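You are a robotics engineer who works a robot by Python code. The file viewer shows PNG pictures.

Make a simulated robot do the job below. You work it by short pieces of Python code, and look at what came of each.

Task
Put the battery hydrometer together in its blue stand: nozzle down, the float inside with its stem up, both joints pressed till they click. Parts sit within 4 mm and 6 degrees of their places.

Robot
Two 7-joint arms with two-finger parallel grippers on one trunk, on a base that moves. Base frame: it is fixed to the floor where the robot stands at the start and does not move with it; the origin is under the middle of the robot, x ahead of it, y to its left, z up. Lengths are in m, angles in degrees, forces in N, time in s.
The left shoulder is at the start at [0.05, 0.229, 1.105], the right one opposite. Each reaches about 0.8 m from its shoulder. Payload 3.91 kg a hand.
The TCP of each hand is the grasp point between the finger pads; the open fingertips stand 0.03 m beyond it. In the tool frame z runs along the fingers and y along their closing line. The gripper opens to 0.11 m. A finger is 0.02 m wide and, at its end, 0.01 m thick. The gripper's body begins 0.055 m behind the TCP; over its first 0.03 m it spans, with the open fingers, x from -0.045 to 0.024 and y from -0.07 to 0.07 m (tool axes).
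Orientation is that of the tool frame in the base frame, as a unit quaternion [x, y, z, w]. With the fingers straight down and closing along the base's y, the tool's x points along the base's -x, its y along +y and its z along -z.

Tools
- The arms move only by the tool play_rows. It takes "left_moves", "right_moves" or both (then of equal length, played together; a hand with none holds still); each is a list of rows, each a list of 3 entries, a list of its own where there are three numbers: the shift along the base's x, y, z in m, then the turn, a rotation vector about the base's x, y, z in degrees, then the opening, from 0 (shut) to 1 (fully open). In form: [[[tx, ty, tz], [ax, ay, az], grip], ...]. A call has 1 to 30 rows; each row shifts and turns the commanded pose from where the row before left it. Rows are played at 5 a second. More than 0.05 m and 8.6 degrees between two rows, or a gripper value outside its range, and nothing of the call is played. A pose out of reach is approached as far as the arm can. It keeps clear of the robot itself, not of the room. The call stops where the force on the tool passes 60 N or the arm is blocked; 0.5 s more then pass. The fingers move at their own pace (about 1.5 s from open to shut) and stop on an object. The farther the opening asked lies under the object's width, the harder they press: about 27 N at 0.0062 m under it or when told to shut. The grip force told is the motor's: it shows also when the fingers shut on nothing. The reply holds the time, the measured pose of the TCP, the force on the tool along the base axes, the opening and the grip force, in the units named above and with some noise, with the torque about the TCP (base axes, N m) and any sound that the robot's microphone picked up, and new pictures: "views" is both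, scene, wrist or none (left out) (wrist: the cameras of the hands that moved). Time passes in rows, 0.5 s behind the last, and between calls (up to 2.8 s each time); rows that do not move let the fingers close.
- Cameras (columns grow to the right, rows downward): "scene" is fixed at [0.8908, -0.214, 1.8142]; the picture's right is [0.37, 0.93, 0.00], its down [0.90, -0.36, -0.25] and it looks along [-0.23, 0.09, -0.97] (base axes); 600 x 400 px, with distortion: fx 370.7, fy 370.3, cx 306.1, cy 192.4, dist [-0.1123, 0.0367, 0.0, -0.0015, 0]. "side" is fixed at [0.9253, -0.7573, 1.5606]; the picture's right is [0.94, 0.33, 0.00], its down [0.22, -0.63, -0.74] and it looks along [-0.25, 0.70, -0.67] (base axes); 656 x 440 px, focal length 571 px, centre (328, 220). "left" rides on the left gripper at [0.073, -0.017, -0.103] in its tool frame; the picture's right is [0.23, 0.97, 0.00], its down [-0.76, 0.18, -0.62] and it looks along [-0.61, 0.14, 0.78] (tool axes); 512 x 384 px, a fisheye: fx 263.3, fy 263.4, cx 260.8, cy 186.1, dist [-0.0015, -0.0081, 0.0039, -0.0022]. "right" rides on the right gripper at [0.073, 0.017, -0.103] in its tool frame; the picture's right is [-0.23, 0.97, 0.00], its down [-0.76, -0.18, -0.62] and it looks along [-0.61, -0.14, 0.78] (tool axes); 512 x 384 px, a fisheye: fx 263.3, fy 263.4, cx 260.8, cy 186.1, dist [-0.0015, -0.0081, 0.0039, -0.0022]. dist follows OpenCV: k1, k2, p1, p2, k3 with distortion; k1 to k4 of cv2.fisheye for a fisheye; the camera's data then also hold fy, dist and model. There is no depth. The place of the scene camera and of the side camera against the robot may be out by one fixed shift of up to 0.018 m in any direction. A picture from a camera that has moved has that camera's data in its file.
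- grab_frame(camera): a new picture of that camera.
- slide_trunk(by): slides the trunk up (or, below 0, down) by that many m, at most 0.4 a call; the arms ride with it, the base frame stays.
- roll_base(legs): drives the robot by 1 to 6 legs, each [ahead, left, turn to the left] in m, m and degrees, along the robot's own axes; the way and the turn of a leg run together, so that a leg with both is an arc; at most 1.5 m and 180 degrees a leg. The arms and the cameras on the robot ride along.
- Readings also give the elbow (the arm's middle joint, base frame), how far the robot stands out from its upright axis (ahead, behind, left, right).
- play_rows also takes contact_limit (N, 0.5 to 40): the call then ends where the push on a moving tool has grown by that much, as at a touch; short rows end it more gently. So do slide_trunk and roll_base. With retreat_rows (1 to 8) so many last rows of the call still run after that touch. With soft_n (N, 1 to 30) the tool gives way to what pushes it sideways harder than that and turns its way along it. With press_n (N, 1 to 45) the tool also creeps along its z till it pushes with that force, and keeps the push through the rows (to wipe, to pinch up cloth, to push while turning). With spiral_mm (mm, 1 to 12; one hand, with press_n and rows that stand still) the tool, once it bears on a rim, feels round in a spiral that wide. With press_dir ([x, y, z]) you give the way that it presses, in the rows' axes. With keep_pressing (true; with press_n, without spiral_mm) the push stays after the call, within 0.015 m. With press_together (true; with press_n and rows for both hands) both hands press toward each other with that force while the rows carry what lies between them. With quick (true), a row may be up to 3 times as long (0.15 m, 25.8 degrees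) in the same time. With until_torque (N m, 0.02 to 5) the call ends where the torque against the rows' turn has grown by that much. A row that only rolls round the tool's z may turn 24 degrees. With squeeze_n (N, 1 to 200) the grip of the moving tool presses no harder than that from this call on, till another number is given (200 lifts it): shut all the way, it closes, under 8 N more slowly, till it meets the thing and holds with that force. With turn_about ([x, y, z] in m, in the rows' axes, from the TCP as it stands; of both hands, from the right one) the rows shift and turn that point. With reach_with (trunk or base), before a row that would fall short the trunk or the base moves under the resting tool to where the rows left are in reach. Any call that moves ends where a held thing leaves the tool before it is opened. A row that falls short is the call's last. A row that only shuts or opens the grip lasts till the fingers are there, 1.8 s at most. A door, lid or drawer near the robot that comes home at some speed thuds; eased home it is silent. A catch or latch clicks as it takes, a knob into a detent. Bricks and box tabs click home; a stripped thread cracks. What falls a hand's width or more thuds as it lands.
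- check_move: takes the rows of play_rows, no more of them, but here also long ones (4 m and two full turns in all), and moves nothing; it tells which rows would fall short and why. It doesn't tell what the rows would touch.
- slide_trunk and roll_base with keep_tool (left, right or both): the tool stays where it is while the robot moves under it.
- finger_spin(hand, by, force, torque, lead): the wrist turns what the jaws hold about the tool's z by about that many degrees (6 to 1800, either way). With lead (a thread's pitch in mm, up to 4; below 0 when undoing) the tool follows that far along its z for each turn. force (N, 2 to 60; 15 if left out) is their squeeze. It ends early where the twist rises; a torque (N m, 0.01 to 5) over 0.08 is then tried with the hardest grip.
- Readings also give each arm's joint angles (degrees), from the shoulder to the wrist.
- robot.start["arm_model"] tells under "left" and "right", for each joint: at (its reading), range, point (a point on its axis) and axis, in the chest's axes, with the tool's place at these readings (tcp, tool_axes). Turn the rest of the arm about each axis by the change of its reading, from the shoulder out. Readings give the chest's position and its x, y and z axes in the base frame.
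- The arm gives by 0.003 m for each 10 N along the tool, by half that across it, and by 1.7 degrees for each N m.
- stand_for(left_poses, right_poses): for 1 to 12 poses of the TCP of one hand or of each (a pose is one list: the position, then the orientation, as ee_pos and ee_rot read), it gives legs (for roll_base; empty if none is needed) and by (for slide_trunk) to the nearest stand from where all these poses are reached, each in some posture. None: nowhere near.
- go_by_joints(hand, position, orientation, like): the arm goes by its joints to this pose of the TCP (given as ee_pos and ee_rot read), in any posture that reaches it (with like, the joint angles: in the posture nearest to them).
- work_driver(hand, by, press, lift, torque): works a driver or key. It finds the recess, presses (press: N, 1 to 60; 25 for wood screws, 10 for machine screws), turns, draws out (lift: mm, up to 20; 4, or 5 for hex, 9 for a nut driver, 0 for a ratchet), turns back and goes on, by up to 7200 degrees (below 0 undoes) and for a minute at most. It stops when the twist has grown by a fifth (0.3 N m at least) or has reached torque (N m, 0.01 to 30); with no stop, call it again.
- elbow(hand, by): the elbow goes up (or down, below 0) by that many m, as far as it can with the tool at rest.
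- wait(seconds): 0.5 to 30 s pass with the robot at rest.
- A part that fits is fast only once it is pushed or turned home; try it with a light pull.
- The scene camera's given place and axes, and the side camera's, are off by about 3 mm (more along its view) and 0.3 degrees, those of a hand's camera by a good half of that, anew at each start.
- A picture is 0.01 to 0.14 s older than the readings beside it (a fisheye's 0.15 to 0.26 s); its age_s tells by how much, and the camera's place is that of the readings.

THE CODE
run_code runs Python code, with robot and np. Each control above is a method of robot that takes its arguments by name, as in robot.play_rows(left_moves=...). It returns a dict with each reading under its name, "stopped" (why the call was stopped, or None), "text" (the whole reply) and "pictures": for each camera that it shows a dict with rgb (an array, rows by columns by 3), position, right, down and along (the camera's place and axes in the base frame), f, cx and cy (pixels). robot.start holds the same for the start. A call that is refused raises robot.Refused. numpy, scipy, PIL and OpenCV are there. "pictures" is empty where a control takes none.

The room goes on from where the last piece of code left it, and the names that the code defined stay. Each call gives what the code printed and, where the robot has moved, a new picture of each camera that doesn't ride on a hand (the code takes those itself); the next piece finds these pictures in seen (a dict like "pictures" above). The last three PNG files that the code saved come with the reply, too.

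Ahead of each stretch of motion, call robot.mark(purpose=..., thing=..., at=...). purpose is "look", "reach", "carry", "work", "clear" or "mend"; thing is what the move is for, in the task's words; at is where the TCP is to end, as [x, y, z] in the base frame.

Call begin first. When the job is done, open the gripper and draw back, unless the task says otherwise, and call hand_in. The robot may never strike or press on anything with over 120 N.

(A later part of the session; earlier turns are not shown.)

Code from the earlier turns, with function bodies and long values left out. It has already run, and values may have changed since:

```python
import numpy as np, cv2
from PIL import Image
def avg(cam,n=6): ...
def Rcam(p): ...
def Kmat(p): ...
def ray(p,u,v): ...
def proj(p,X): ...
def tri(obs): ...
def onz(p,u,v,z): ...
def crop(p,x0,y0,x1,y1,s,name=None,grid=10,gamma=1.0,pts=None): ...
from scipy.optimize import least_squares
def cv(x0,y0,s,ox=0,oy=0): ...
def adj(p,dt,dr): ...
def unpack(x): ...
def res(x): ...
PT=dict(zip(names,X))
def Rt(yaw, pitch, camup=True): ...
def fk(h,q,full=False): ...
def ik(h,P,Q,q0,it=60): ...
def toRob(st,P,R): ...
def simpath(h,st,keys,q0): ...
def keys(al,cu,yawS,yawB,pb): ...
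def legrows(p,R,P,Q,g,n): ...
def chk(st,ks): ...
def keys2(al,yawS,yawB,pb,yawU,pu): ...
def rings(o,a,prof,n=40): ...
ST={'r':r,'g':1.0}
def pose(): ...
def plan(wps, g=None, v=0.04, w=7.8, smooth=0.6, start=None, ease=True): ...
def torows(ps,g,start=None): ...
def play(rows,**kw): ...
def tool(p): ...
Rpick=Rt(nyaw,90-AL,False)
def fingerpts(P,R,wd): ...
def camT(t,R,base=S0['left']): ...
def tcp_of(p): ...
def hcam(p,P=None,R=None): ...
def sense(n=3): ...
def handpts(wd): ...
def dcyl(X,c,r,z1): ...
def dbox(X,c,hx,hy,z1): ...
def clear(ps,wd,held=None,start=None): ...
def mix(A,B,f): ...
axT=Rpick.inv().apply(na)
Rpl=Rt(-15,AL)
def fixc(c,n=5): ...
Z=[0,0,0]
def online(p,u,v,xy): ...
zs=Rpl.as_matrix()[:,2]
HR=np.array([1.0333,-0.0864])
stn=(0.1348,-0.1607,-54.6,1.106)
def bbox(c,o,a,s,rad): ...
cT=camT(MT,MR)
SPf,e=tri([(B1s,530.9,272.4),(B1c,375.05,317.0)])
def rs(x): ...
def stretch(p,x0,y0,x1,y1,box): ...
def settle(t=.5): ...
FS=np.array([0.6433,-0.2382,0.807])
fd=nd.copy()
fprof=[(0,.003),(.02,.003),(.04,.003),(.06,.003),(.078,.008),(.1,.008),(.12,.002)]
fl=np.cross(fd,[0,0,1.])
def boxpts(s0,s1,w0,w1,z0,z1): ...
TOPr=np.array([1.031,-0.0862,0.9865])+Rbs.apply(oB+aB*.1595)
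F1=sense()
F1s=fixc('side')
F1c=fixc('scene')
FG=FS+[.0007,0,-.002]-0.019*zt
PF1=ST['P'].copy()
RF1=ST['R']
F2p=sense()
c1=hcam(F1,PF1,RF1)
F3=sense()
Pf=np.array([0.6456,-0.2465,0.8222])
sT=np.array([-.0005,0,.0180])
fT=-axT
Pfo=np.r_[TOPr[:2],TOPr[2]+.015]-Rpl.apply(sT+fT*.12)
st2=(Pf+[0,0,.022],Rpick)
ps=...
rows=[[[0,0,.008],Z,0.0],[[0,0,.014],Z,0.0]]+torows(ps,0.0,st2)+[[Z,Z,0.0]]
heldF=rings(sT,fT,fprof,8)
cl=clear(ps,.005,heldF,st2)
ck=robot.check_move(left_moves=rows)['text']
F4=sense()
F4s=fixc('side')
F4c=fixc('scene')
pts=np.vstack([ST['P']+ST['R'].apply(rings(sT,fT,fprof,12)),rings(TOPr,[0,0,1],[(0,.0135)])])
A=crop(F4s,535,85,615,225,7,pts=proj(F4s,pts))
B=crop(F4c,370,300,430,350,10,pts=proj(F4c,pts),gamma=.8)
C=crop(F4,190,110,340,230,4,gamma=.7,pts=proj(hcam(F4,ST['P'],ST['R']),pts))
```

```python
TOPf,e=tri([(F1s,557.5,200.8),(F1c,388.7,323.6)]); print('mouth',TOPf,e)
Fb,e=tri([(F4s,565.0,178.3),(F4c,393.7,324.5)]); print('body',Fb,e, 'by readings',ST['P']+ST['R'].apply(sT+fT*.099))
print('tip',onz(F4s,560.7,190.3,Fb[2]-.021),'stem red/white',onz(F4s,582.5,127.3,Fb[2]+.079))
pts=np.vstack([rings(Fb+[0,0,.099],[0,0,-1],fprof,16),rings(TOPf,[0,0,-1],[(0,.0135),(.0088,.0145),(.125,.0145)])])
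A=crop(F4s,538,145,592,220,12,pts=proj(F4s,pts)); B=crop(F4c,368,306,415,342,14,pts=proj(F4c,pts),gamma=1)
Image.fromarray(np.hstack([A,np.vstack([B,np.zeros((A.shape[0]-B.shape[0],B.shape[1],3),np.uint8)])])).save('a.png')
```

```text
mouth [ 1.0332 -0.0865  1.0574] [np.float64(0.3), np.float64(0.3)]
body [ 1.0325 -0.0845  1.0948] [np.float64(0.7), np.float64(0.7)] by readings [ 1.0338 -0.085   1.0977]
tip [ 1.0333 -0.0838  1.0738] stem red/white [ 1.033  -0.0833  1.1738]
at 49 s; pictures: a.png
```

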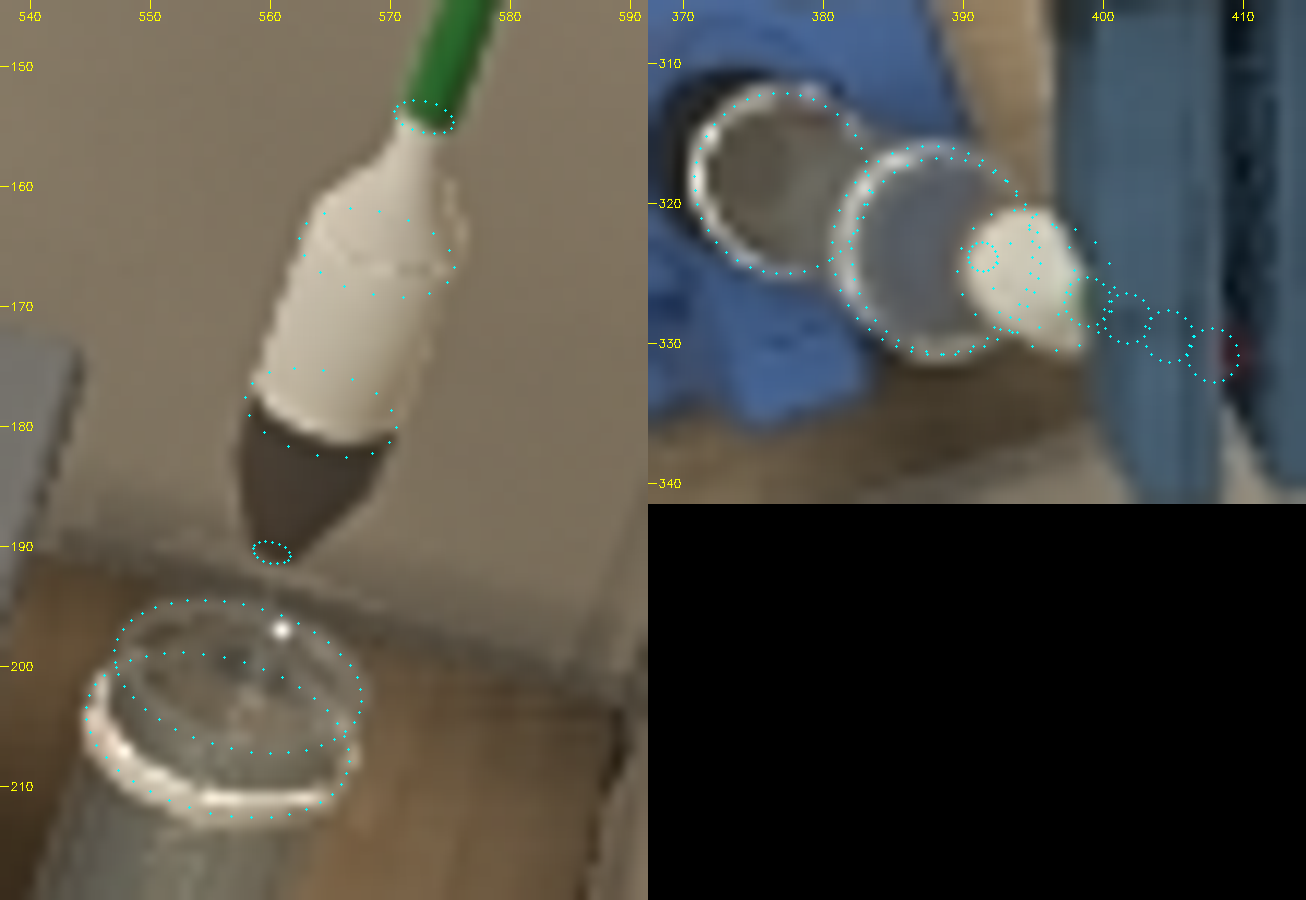

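```python
rows=[[[-.0003,-.0017,-.004],Z,0.0],[[-.0002,-.001,-.0045],Z,0.0]]+[[[0,0,-.005],Z,0.0]]*21+[[[0,0,-.003],Z,0.0],[[0,0,-.0015],Z,0.0]]
print(sum(r_[0][2] for r_ in rows))
r=play(rows,contact_limit=4)
F5=sense(); F5s=fixc('side'); F5c=fixc('scene'); print(tcp_of(F5)[0])
pts=np.vstack([rings(TOPf,[0,0,-1],[(0,.0135)]),rings(SPf,[0,0,1],[(0,.005)],12)])
A=crop(F5s,510,165,590,295,7,pts=proj(F5s,pts)); C=crop(F5,190,100,330,240,6.5,gamma=.7)
Image.fromarray(np.hstack([A,C])).save('a.png')
```

```text
-0.11800000000000001
clock: 54.8
left_ee_pos: [1.0199, -0.0839, 1.0907]
left_ee_rot: [0.859, -0.112, 0.496, 0.064]
left_ft_force: [-0.1, 1.0, 0.5]
left_ft_torque: [0.01, -0.02, -0.03]
left_gripper_width: 0.0046
left_gripper_force: 27.4
left_joint angles: [110.2, 92.0, -93.9, 72.1, -117.9, 48.8, 24.7]
left_elbow: [0.6092, 0.103, 1.108]
left joints allow a turn about the tool's z of: [190.0, -140.0]
chest position: [0.1341, -0.1598, 1.1067]
[ 1.0181 -0.0836  1.0913]
at 55 s; pictures: scene, side, a.png
```

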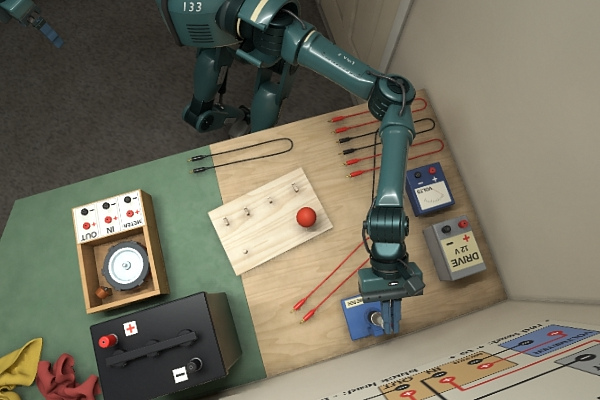

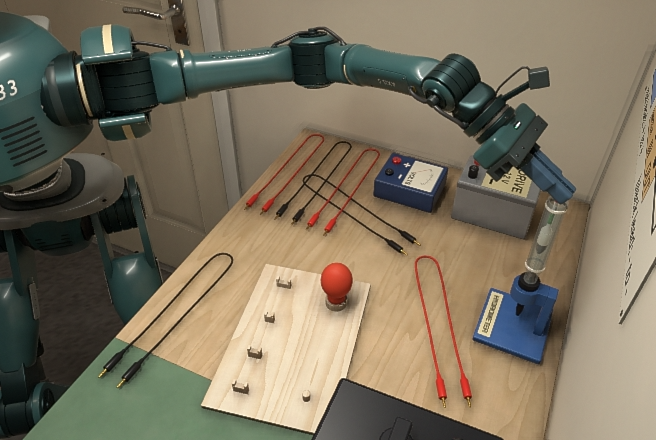

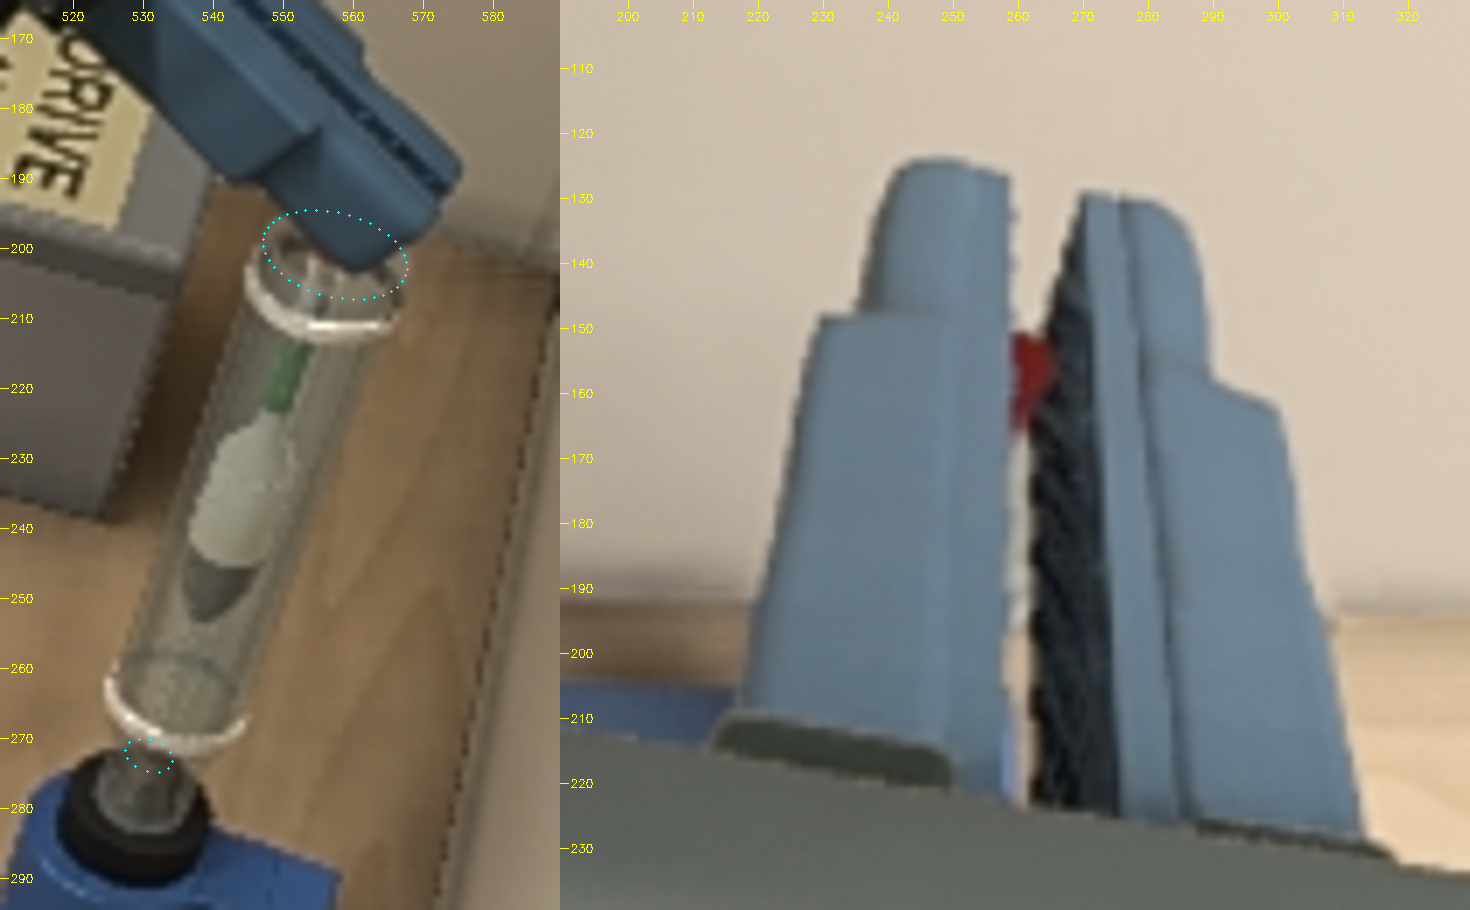

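```python
A=crop(F1,90,90,220,220,5,gamma=.8); B=crop(F3,80,100,210,230,5,gamma=.8)
Image.fromarray(np.hstack([A,B])).save('a.png')
UC=PT['bulb'].copy()
def uprof(a=.0262,b=.030): return [(b*np.sin(t),a*np.cos(t)) for t in np.radians([-55,-40,-20,0,20,40,60,80])]
pts=np.vstack([rings(UC,[0,0,1],uprof(),40),rings(np.r_[UC[:2],.786],[0,0,1],[(0,.018),(.01,.018)])])
A=crop(F5s,312,255,360,321,14,gamma=.7,pts=proj(F5s,pts)); B=crop(F5c,290,200,325,235,14,pts=proj(F5c,pts)); C=crop(F3,90,110,200,207,490/110,gamma=.8,pts=proj(hcam(F3,Pf,Rpick),pts))
B=np.vstack([B,C]); Image.fromarray(np.hstack([A[:B.shape[0]],B])).save('b.png')
```

```text
Traceback (most recent call last):
  File "code44", line 8, in <module>
    B=np.vstack([B,C]); Image.fromarray(np.hstack([A[:B.shape[0]],B])).save('b.png')
ValueError: all the input array dimensions except for the concatenation axis must match exactly, but along dimension 1, the array at index 0 has size 490 and the array at index 1 has size 489
at 55 s; pictures: a.png
```

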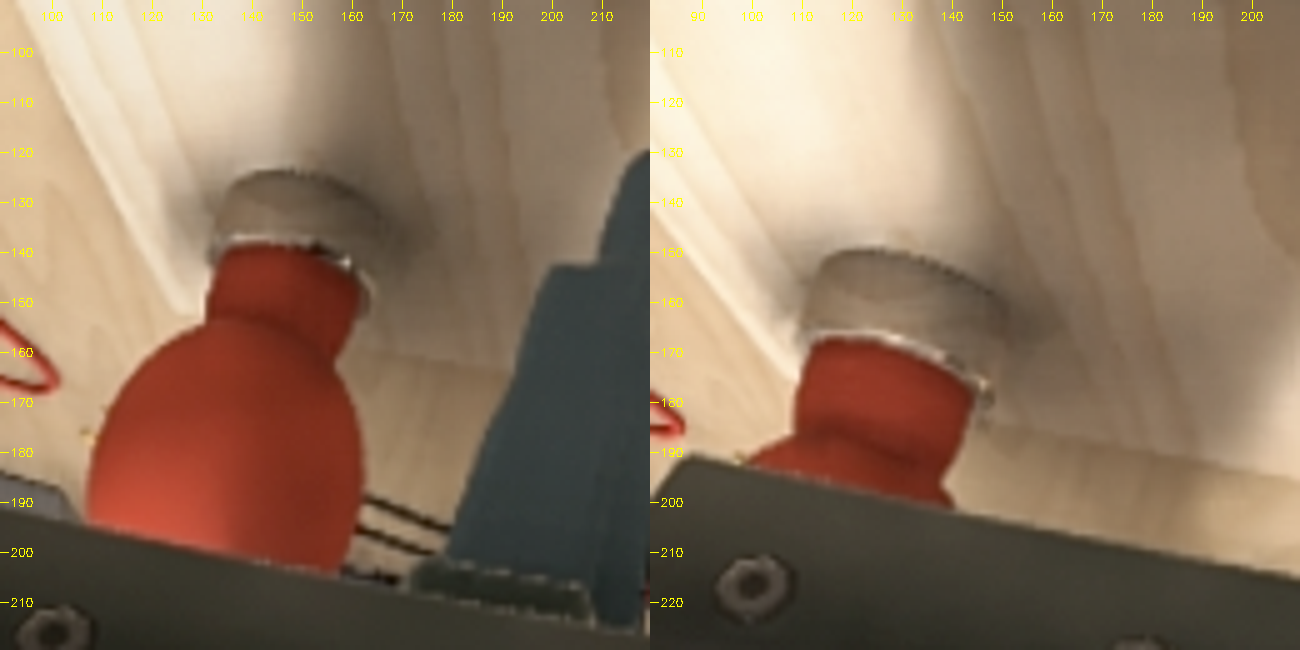

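```python
def hs(*ims):
    h=max(i.shape[0] for i in ims); return np.hstack([np.vstack([i,np.zeros((h-i.shape[0],i.shape[1],3),np.uint8)]) for i in ims])
def vs(*ims):
    w=max(i.shape[1] for i in ims); return np.vstack([np.hstack([i,np.zeros((i.shape[0],w-i.shape[1],3),np.uint8)]) for i in ims])
UB=np.r_[UC[:2],.7865]
pts=np.vstack([rings(UC,[0,0,1],uprof(.0262,.033),40),rings(UB,[0,0,1],[(0,.019),(.014,.019),(.014,.016),(.033,.016)])])
A=crop(F5s,312,255,360,321,14,gamma=.7,pts=proj(F5s,pts)); B=crop(F5c,290,200,325,235,12,pts=proj(F5c,pts)); C=crop(F1,100,115,180,210,6.5,gamma=.8,pts=proj(hcam(F1,PF1,RF1),pts))
Image.fromarray(hs(A,vs(B,C))).save('b.png')
```

```text
at 55 s; pictures: b.png
```

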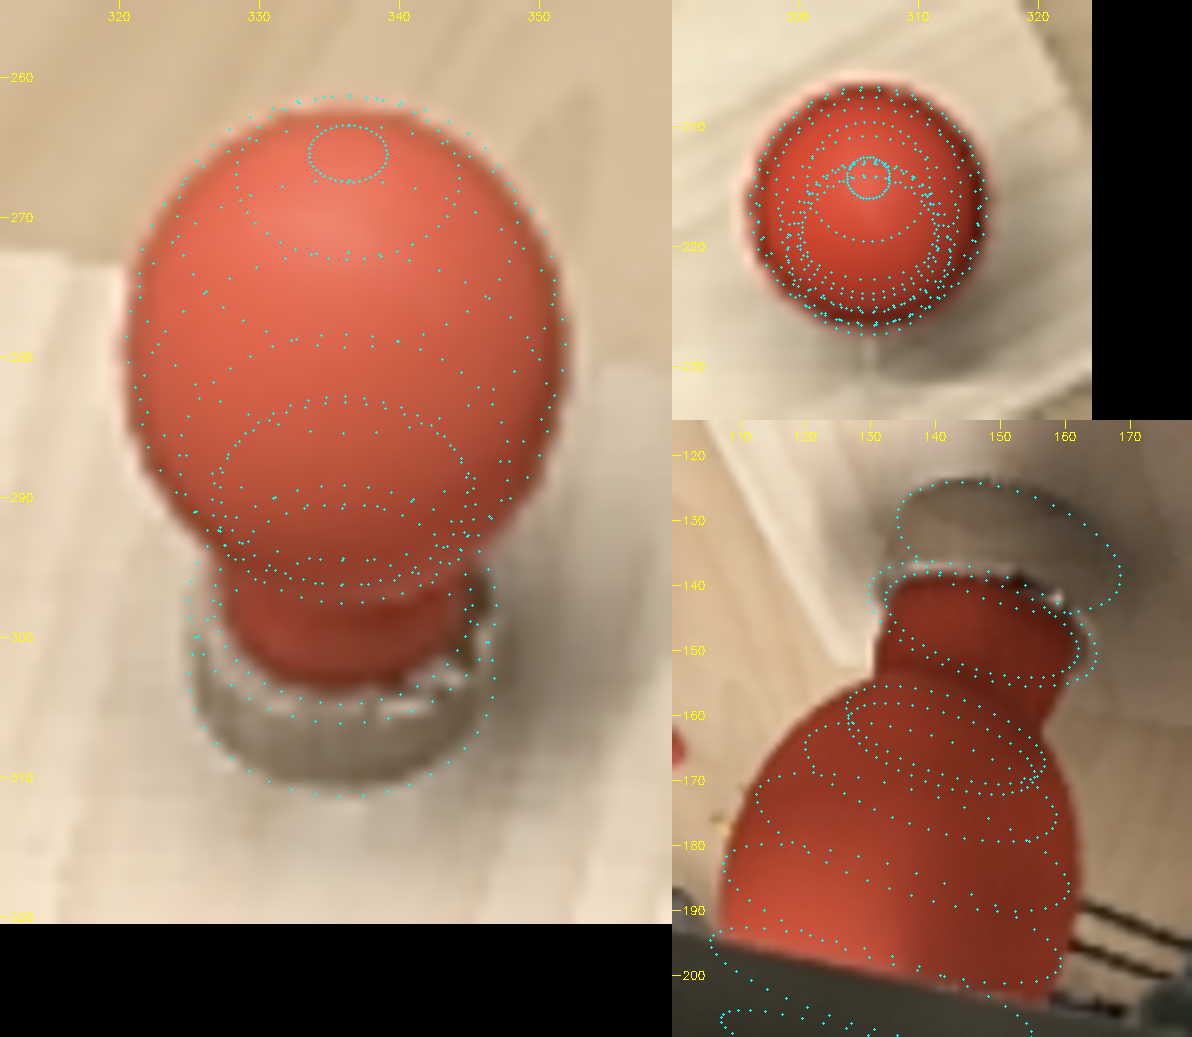

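```python
UC=np.array([.7348,-.1440,.8470])
Pc=np.array([1.019,-0.0838,1.0885]); st1=(Pc,Rpl)
for yw,pb in[(-42,42),(-52,42),(-60,42),(-52,45)]:
    Ru=Rt(yw,pb); zu=Ru.as_matrix()[:,2]; UG=UC-0.012*zu
    print(yw,pb); simpath('left',stn,[('pre',UG-.065*zu,Ru),('g',UG,Ru),('on',np.r_[HR-[.009,-.002],1.16],Rt(-15,pb))],ST['r']['left_joint angles'])
robot.mark(purpose='carry',thing='float',at=[float(x) for x in Pc])
r=play([[[0,0,-.0022],Z,0.0],[Z,Z,0.0],[Z,Z,0.22],[Z,Z,0.22]])
F6=sense(); F6s=fixc('side'); F6c=fixc('scene')
A=crop(F6s,510,165,590,295,7); C=crop(F6,190,100,330,240,6.5,gamma=.7)
Image.fromarray(hs(A,C)).save('a.png')
```

```text
-42 42
  pre      turn  29 err 0.000 min6  35 [  94  135 -112  138 -129   36   31] elbow [0.42 0.23 1.08]
  g        turn   0 err 0.000 min6  37 [ 109  126 -127  129 -138   37   35] elbow [0.47 0.21 1.04]
  on       turn  27 err 0.000 min6  41 [ 132   77 -105   51 -108   68   10] elbow [0.63 0.05 1.16]
-52 42
  pre      turn  38 err 0.000 min6  30 [  93  135 -109  132 -104   31    1] elbow [0.42 0.23 1.09]
  g        turn   0 err 0.000 min6  29 [ 104  125 -123  124 -119   30   12] elbow [0.47 0.21 1.05]
  on       turn  37 err 0.000 min6  37 [ 131   77 -103   51 -109   69    9] elbow [0.63 0.05 1.16]
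-60 42
  pre      turn  46 err 0.000 min6  35 [  98  135 -109  126  -86   36  -22] elbow [0.42 0.23 1.07]
  g        turn   0 err 0.000 min6  29 [ 105  125 -122  120  -99   30  -11] elbow [0.47 0.21 1.05]
  on       turn  45 err 0.000 min6  37 [ 130   77 -102   51 -109   69    9] elbow [0.63 0.05 1.16]
-52 45
  pre      turn  39 err 0.000 min6  37 [  95  134 -108  132 -104   37    2] elbow [0.43 0.23 1.08]
  g        turn   0 err 0.000 min6  32 [ 102  123 -121  124 -117   33   13] elbow [0.48 0.21 1.06]
  on       turn  36 err 0.000 min6  40 [ 129   75 -100   47 -108   72    7] elbow [0.64 0.04 1.17]
clock: 55.9
left_ee_pos: [1.0196, -0.0846, 1.0887]
left_ee_rot: [0.859, -0.111, 0.496, 0.064]
left_ft_force: [-0.5, 0.9, -0.7]
left_mean force: [0.16, 0.1, -0.24]
left_ft_torque: [0.01, 0.01, 0.0]
left_gripper_width: 0.0244
left_gripper_force: 0.1
left_joint angles: [110.0, 92.0, -94.0, 72.1, -118.0, 48.6, 25.0]
left_elbow: [0.6092, 0.103, 1.108]
left joints allow a turn about the tool's z of: [190.0, -140.0]
chest position: [0.1341, -0.1598, 1.1068]
at 56 s; pictures: scene, side, a.png
```

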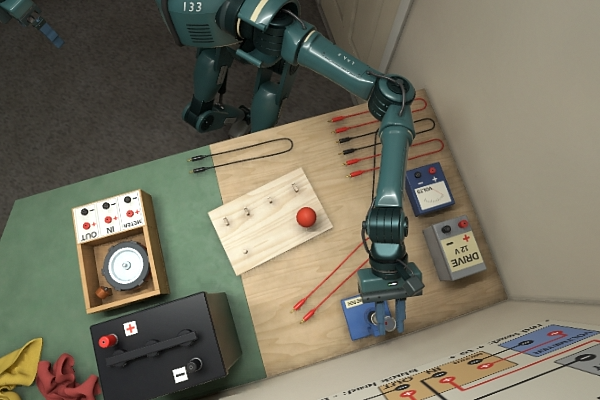

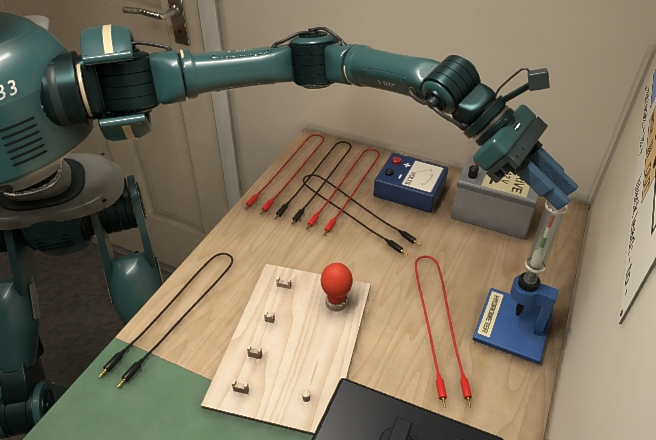

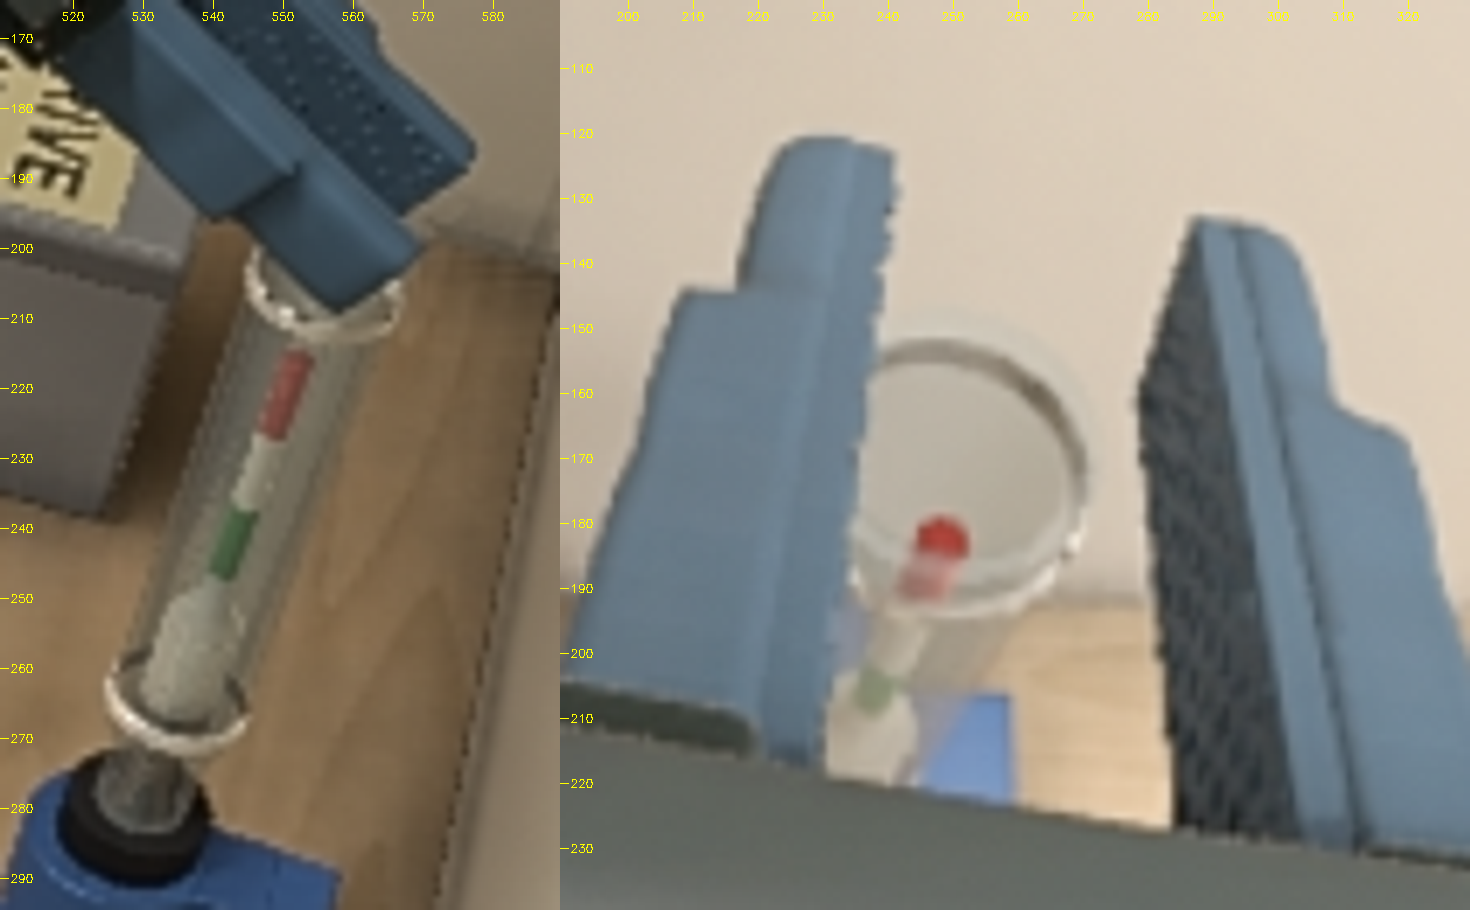

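```python
PU=42; Ru=Rt(-45,PU); zu=Ru.as_matrix()[:,2]; UG=UC-0.012*zu
Pc=np.array([1.019,-0.0842,1.0887]); st1=(Pc,Rpl)
Upre=UG-0.035*zu+[0,0,.035]
ps1=plan([(Pc-0.04*zs+[0,0,.005],Rpl),(np.array([.86,-.09,1.05]),mix(Rpl,Ru,.5)),(Upre+[.015,.005,.04],Ru),(Upre,Ru)],start=st1,v=.042)
g=np.interp(np.arange(len(ps1)),[0,2,6,99],[.3,.4,.75,.75])
rows1=torows(ps1,g,st1)+[[Z,Z,.75]]
cl=clear(ps1,.082,None,st1); ck=robot.check_move(left_moves=rows1)['text']; print(len(ps1),cl,ck)
assert ck.startswith('every') and cl['bulb'][0]>.01
robot.mark(purpose='reach',thing='bulb',at=[float(x) for x in UG])
r=play(rows1)
U1=sense(); U1s=fixc('side'); U1c=fixc('scene'); print(tcp_of(U1)[0],Upre,np.degrees((ST['R']*Ru.inv()).as_rotvec()))
pts=rings(UC,[0,0,1],uprof(.026,.034),40)
crop(U1,150,40,380,240,5,'a.png',pts=proj(hcam(U1,ST['P'],ST['R']),pts),grid=20)
A=crop(U1s,505,185,580,320,7,gamma=.9); B=crop(U1c,362,302,402,337,15,gamma=.8,grid=5)
Image.fromarray(hs(A,B)).save('b.png')
```

```text
11 {'bulb': (0.018, 11), 'board': (0.1, 11), 'batt': (0.261, 7), 'box': (0.378, 11), 'wall': (0.064, 1), 'drive': (0.188, 6), 'stand': (0.175, 5), 'nozzle': (0.159, 1), 'tube': (0.025, 1)} every row is in reach
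clock: 58.5
left_ee_pos: [0.7102, -0.1192, 0.9108]
left_ee_rot: [0.844, -0.348, 0.378, 0.155]
left_ft_force: [-0.7, -0.2, -0.3]
left_ft_torque: [0.0, 0.01, -0.02]
left_gripper_width: 0.0827
left_gripper_force: 0.0
left_joint angles: [106.9, 134.1, -113.1, 134.7, -119.7, 44.0, 18.5]
left_elbow: [0.4329, 0.2217, 1.0405]
left joints allow a turn about the tool's z of: [250.0, -170.0]
chest position: [0.1356, -0.1605, 1.1063]
[ 0.7088 -0.1188  0.911 ] [ 0.7101 -0.1193  0.9134] [-0.0066 -0.0878  0.3283]
at 59 s; pictures: scene, side, a.png, b.png
```

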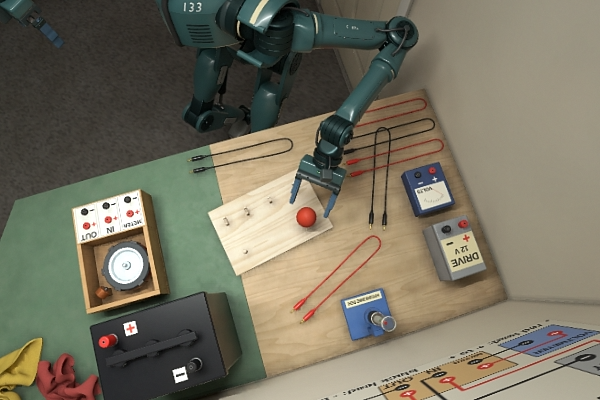

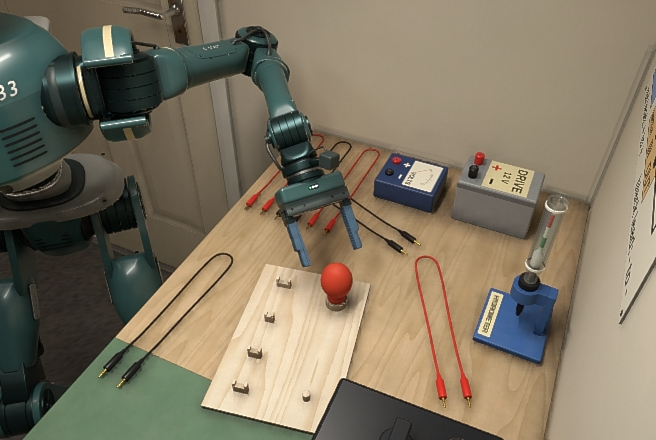

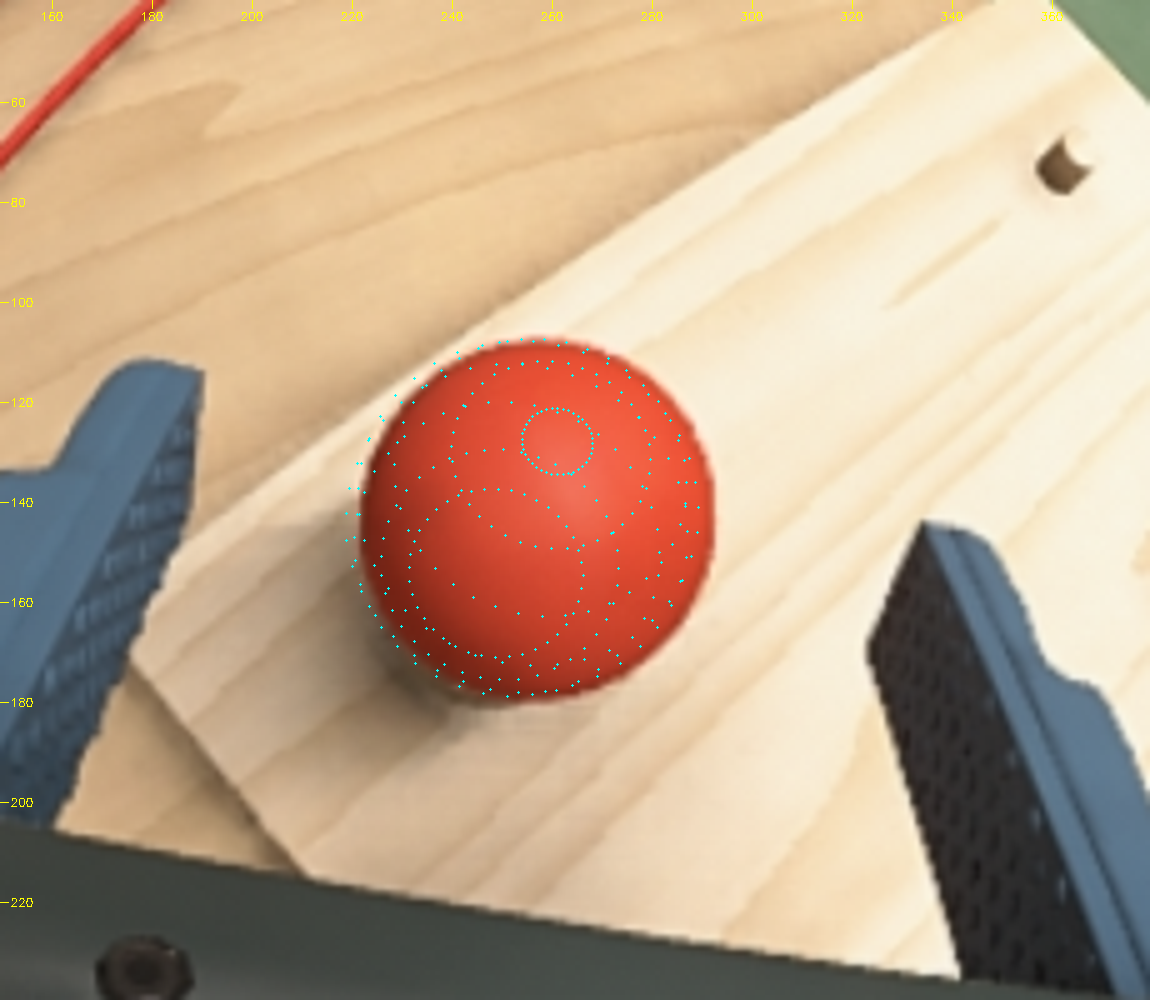

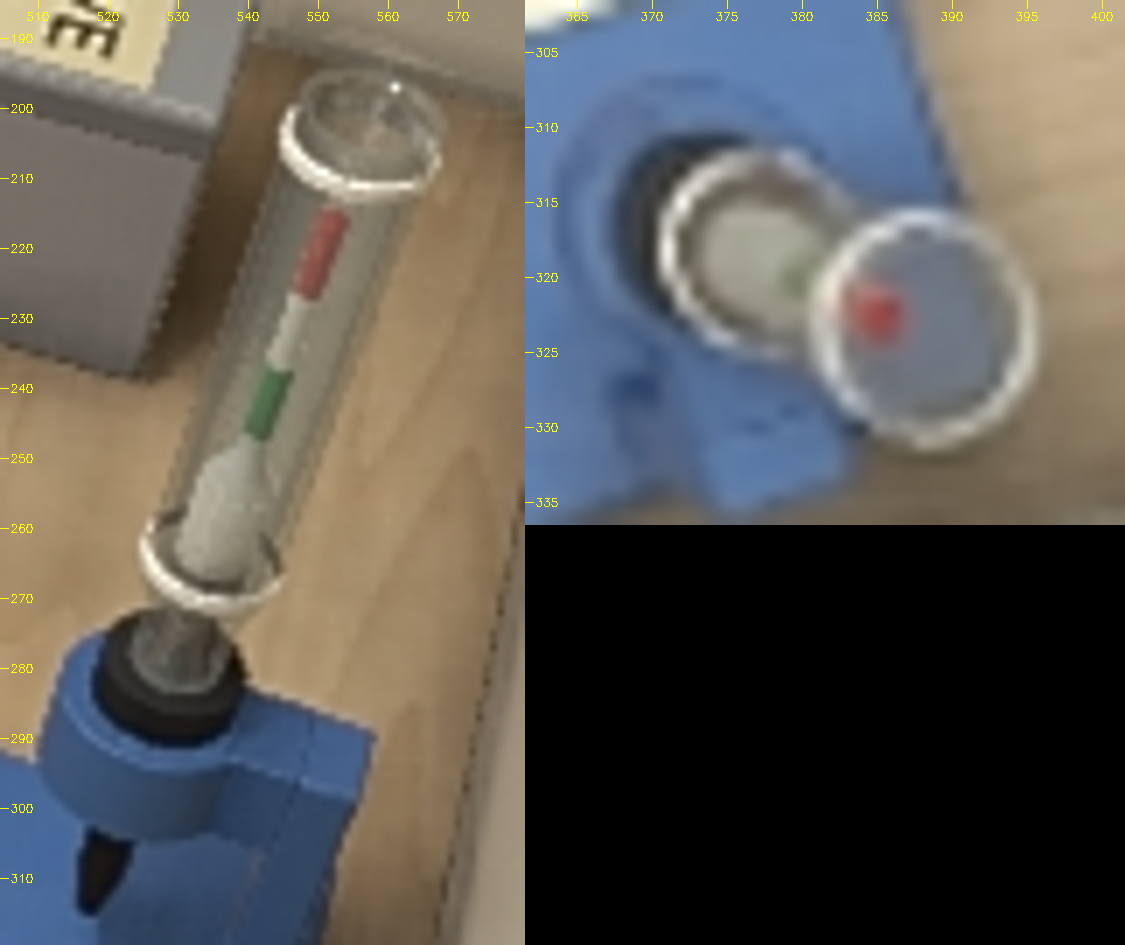

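```python
def rededge(p,box,thr=.5):
    a=p['rgb'].astype(float); x0,y0,x1,y1=box; s=4
    c=cv2.resize(a[y0:y1,x0:x1],None,fx=s,fy=s,interpolation=cv2.INTER_CUBIC)
    m=((c[...,0]-c[...,1])/(c[...,0]+c[...,1]+10)>.27).astype(np.uint8)
    cs,_=cv2.findContours(m,cv2.RETR_EXTERNAL,cv2.CHAIN_APPROX_NONE); k=max(cs,key=len)[::3,0].astype(float)
    return (k+.5)/s-.5+[x0,y0]
def ellres(cam,E,C,ax=(0,0,1),a=.026,b=.034):
    ax=np.array(ax,float); M=np.eye(3)/a+(1/b-1/a)*np.outer(ax,ax); out=[]
    for o,d in E:
        o2=M@(o-C); d2=M@d; d2/=np.linalg.norm(d2); out.append((np.linalg.norm(o2-(o2@d2)*d2)-1)*a)
    return np.array(out)
cU=hcam(U1,ST['P'],ST['R']); E=[ray(cU,*q) for q in rededge(U1,(210,95,305,190))]
so=least_squares(lambda x:np.r_[ellres(cU,E,UC+x[:3],a=.026+x[3])/.002,x[2]/.001,x[3]/.0003],np.zeros(4),x_scale=.001,loss='soft_l1'); print(so.x*1000,np.std(so.fun)*2)
UCr=UC+so.x[:3]; UG=UCr-0.012*zu
st=(ST['P'],Ru)
ps=plan([(UG,Ru)],v=0.02,start=st)
r=play(torows(ps,np.linspace(.72,.6,len(ps)),st)+[[Z,Z,0.6]])
U2=sense(); print(tcp_of(U2)[0],UG)
ed=rededge(U2,(190,80,340,235)); ed=ed[(ed[:,1]<205)&(ed[:,0]>215)]
E=[ray(cT,*q) for q in ed]; axU=Ru.inv().apply([0,0,1.])
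so=least_squares(lambda x:ellres(cT,E,x,axU,a=.026)/.0003,[0,0,.012],x_scale=.001,loss='cauchy'); print('bulb in tool',so.x*1000)
crop(U2,170,60,350,240,6,'a.png',pts=proj(cT,rings(so.x,axU,uprof(.026,.034),40)),grid=20)
```

```text
[-1.786  -1.5908 -0.1201 -0.0695] 0.1312338294772084
clock: 60.0
left_ee_pos: [0.7273, -0.1414, 0.8566]
left_ee_rot: [0.845, -0.346, 0.377, 0.154]
left_ft_force: [0.3, -0.2, -0.5]
left_ft_torque: [0.0, -0.01, -0.03]
left_gripper_width: 0.0656
left_gripper_force: 0.0
left_joint angles: [114.0, 128.5, -128.9, 127.9, -132.5, 38.7, 25.4]
left_elbow: [0.4643, 0.2107, 1.0213]
left joints allow a turn about the tool's z of: [240.0, -170.0]
chest position: [0.1355, -0.1605, 1.1068]
[ 0.7282 -0.1404  0.8553] [ 0.7267 -0.1393  0.8549]
bulb in tool [ 1.7864 -3.7027  8.9525]
at 60 s; pictures: scene, side, a.png
```

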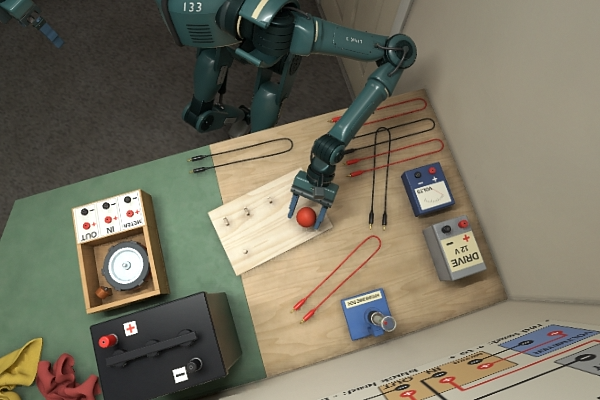

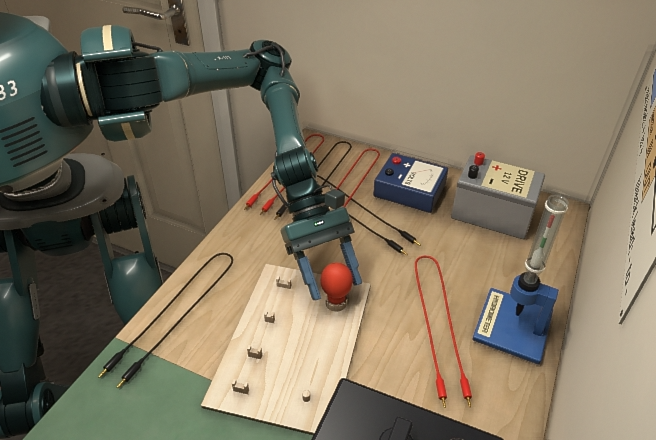

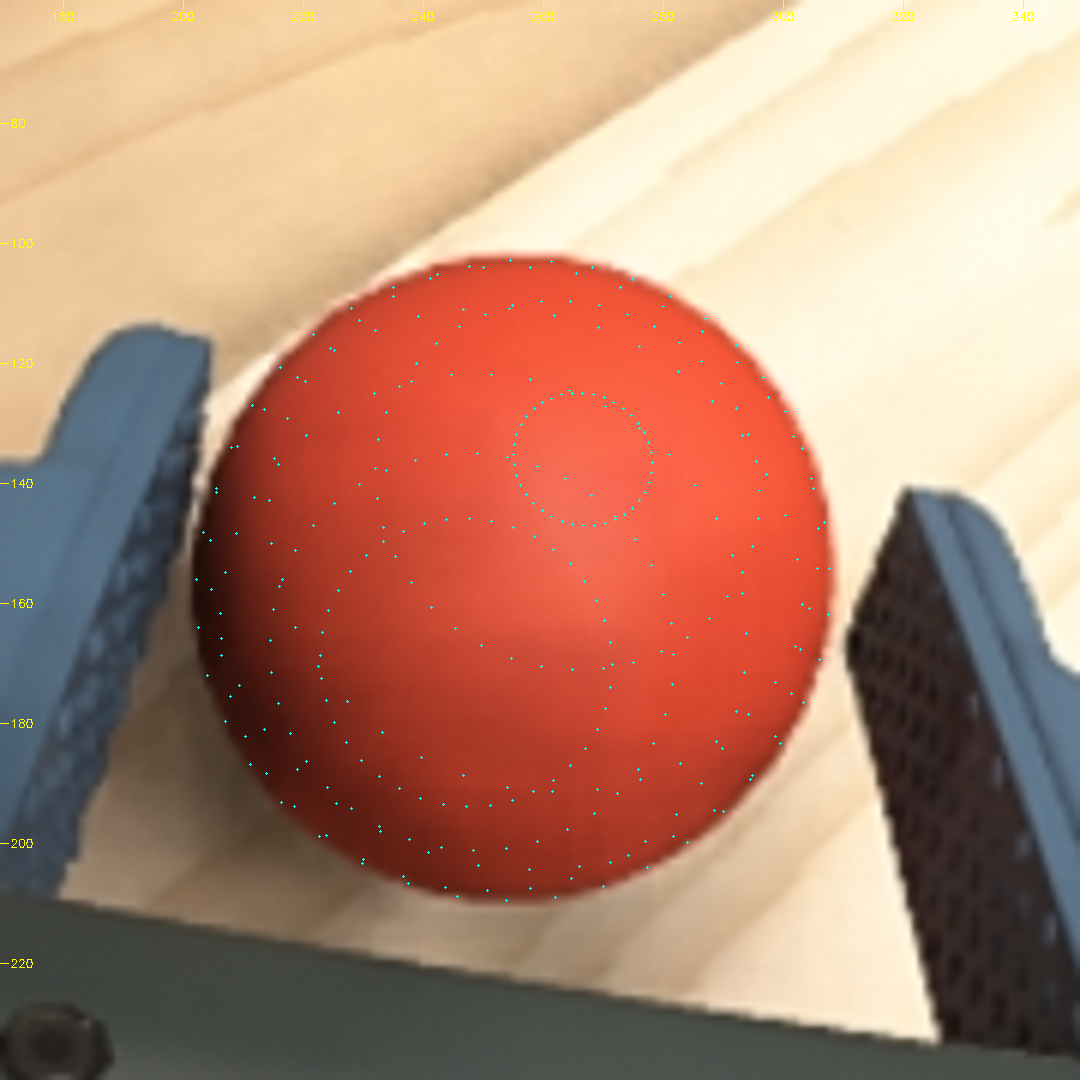

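```python
def bulbT(p,axU,vmax=205):
    ed=rededge(p,(190,80,340,235)); ed=ed[(ed[:,1]<vmax)]
    E=[ray(cT,*q) for q in ed]
    so=least_squares(lambda x:ellres(cT,E,x,axU,a=.026)/.0002,[0,0,.010],x_scale=.001,loss='cauchy'); return so.x
d=Ru.apply([0,-.0035,0])
r=play([[[float(x) for x in d],Z,0.56],[Z,Z,0.56]])
U3=sense(); cb=bulbT(U3,axU); print(tcp_of(U3)[0],'bulb in tool',cb*1000)
crop(U3,170,60,350,240,6,'a.png',pts=proj(cT,rings(cb,axU,uprof(.026,.034),40)),grid=20)
```

```text
clock: 60.5
left_ee_pos: [0.7303, -0.1391, 0.8547]
left_ee_rot: [0.845, -0.347, 0.377, 0.153]
left_ft_force: [-0.2, 0.4, 0.2]
left_ft_torque: [0.03, -0.02, 0.02]
left_gripper_width: 0.0617
left_gripper_force: 0.1
left_joint angles: [113.5, 128.5, -128.4, 127.5, -131.6, 38.2, 24.7]
left_elbow: [0.4629, 0.2072, 1.0214]
left joints allow a turn about the tool's z of: [240.0, -170.0]
chest position: [0.1356, -0.1605, 1.1068]
[ 0.7284 -0.1389  0.8541] bulb in tool [ 1.7007 -4.0338  8.9864]
at 61 s; pictures: scene, side, a.png
```

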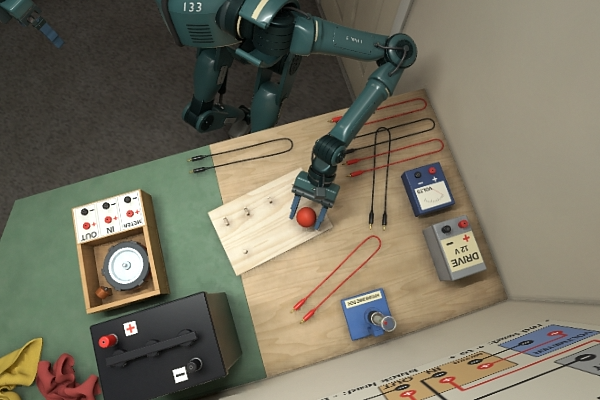

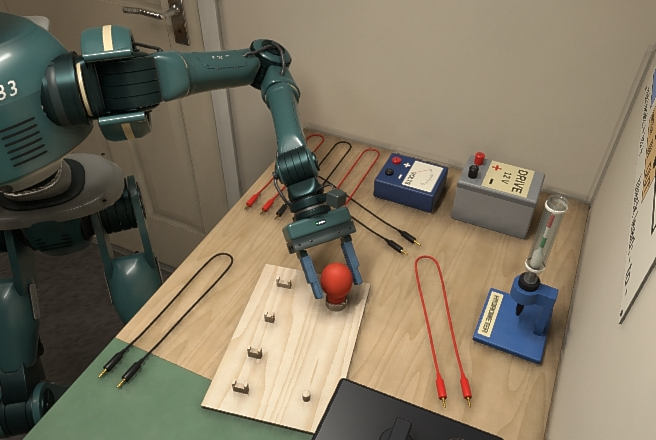

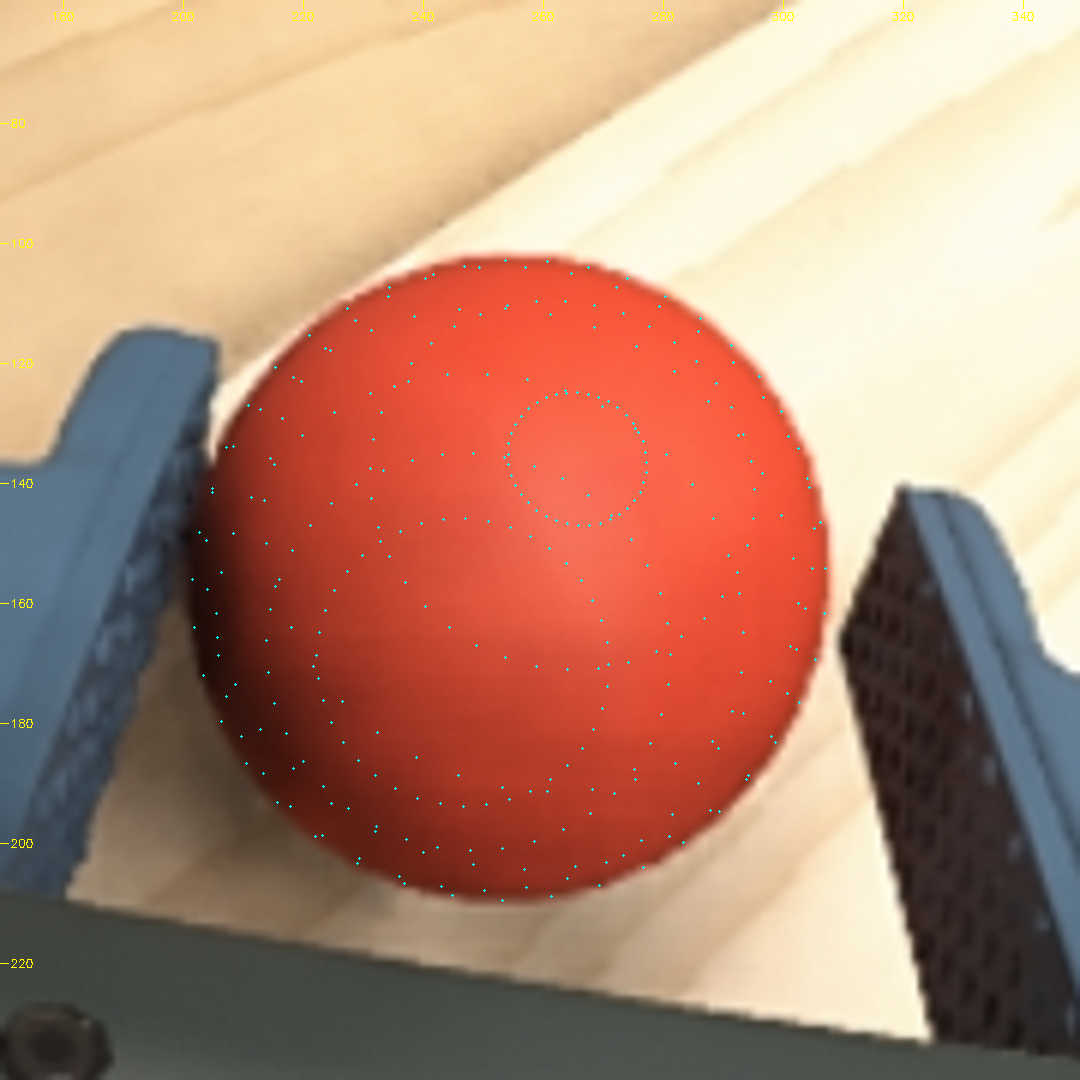

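```python
settle()
U3=sense(); cb=bulbT(U3,axU); print(tcp_of(U3)[0],'bulb in tool',cb*1000,U3['age_s'])
crop(U3,170,60,350,240,6,'a.png',pts=proj(cT,rings(cb,axU,uprof(.026,.034),40)),grid=20)
```

```text
61.0 [0.7303, -0.1389, 0.8545] [0.66, 0.03, 0.06] [-0.01, -0.01, 0.0] 0.0617
[ 0.7283 -0.1387  0.8538] bulb in tool [ 1.8369 -1.3678  9.2369] 0.25
at 61 s; pictures: scene, side, a.png
```

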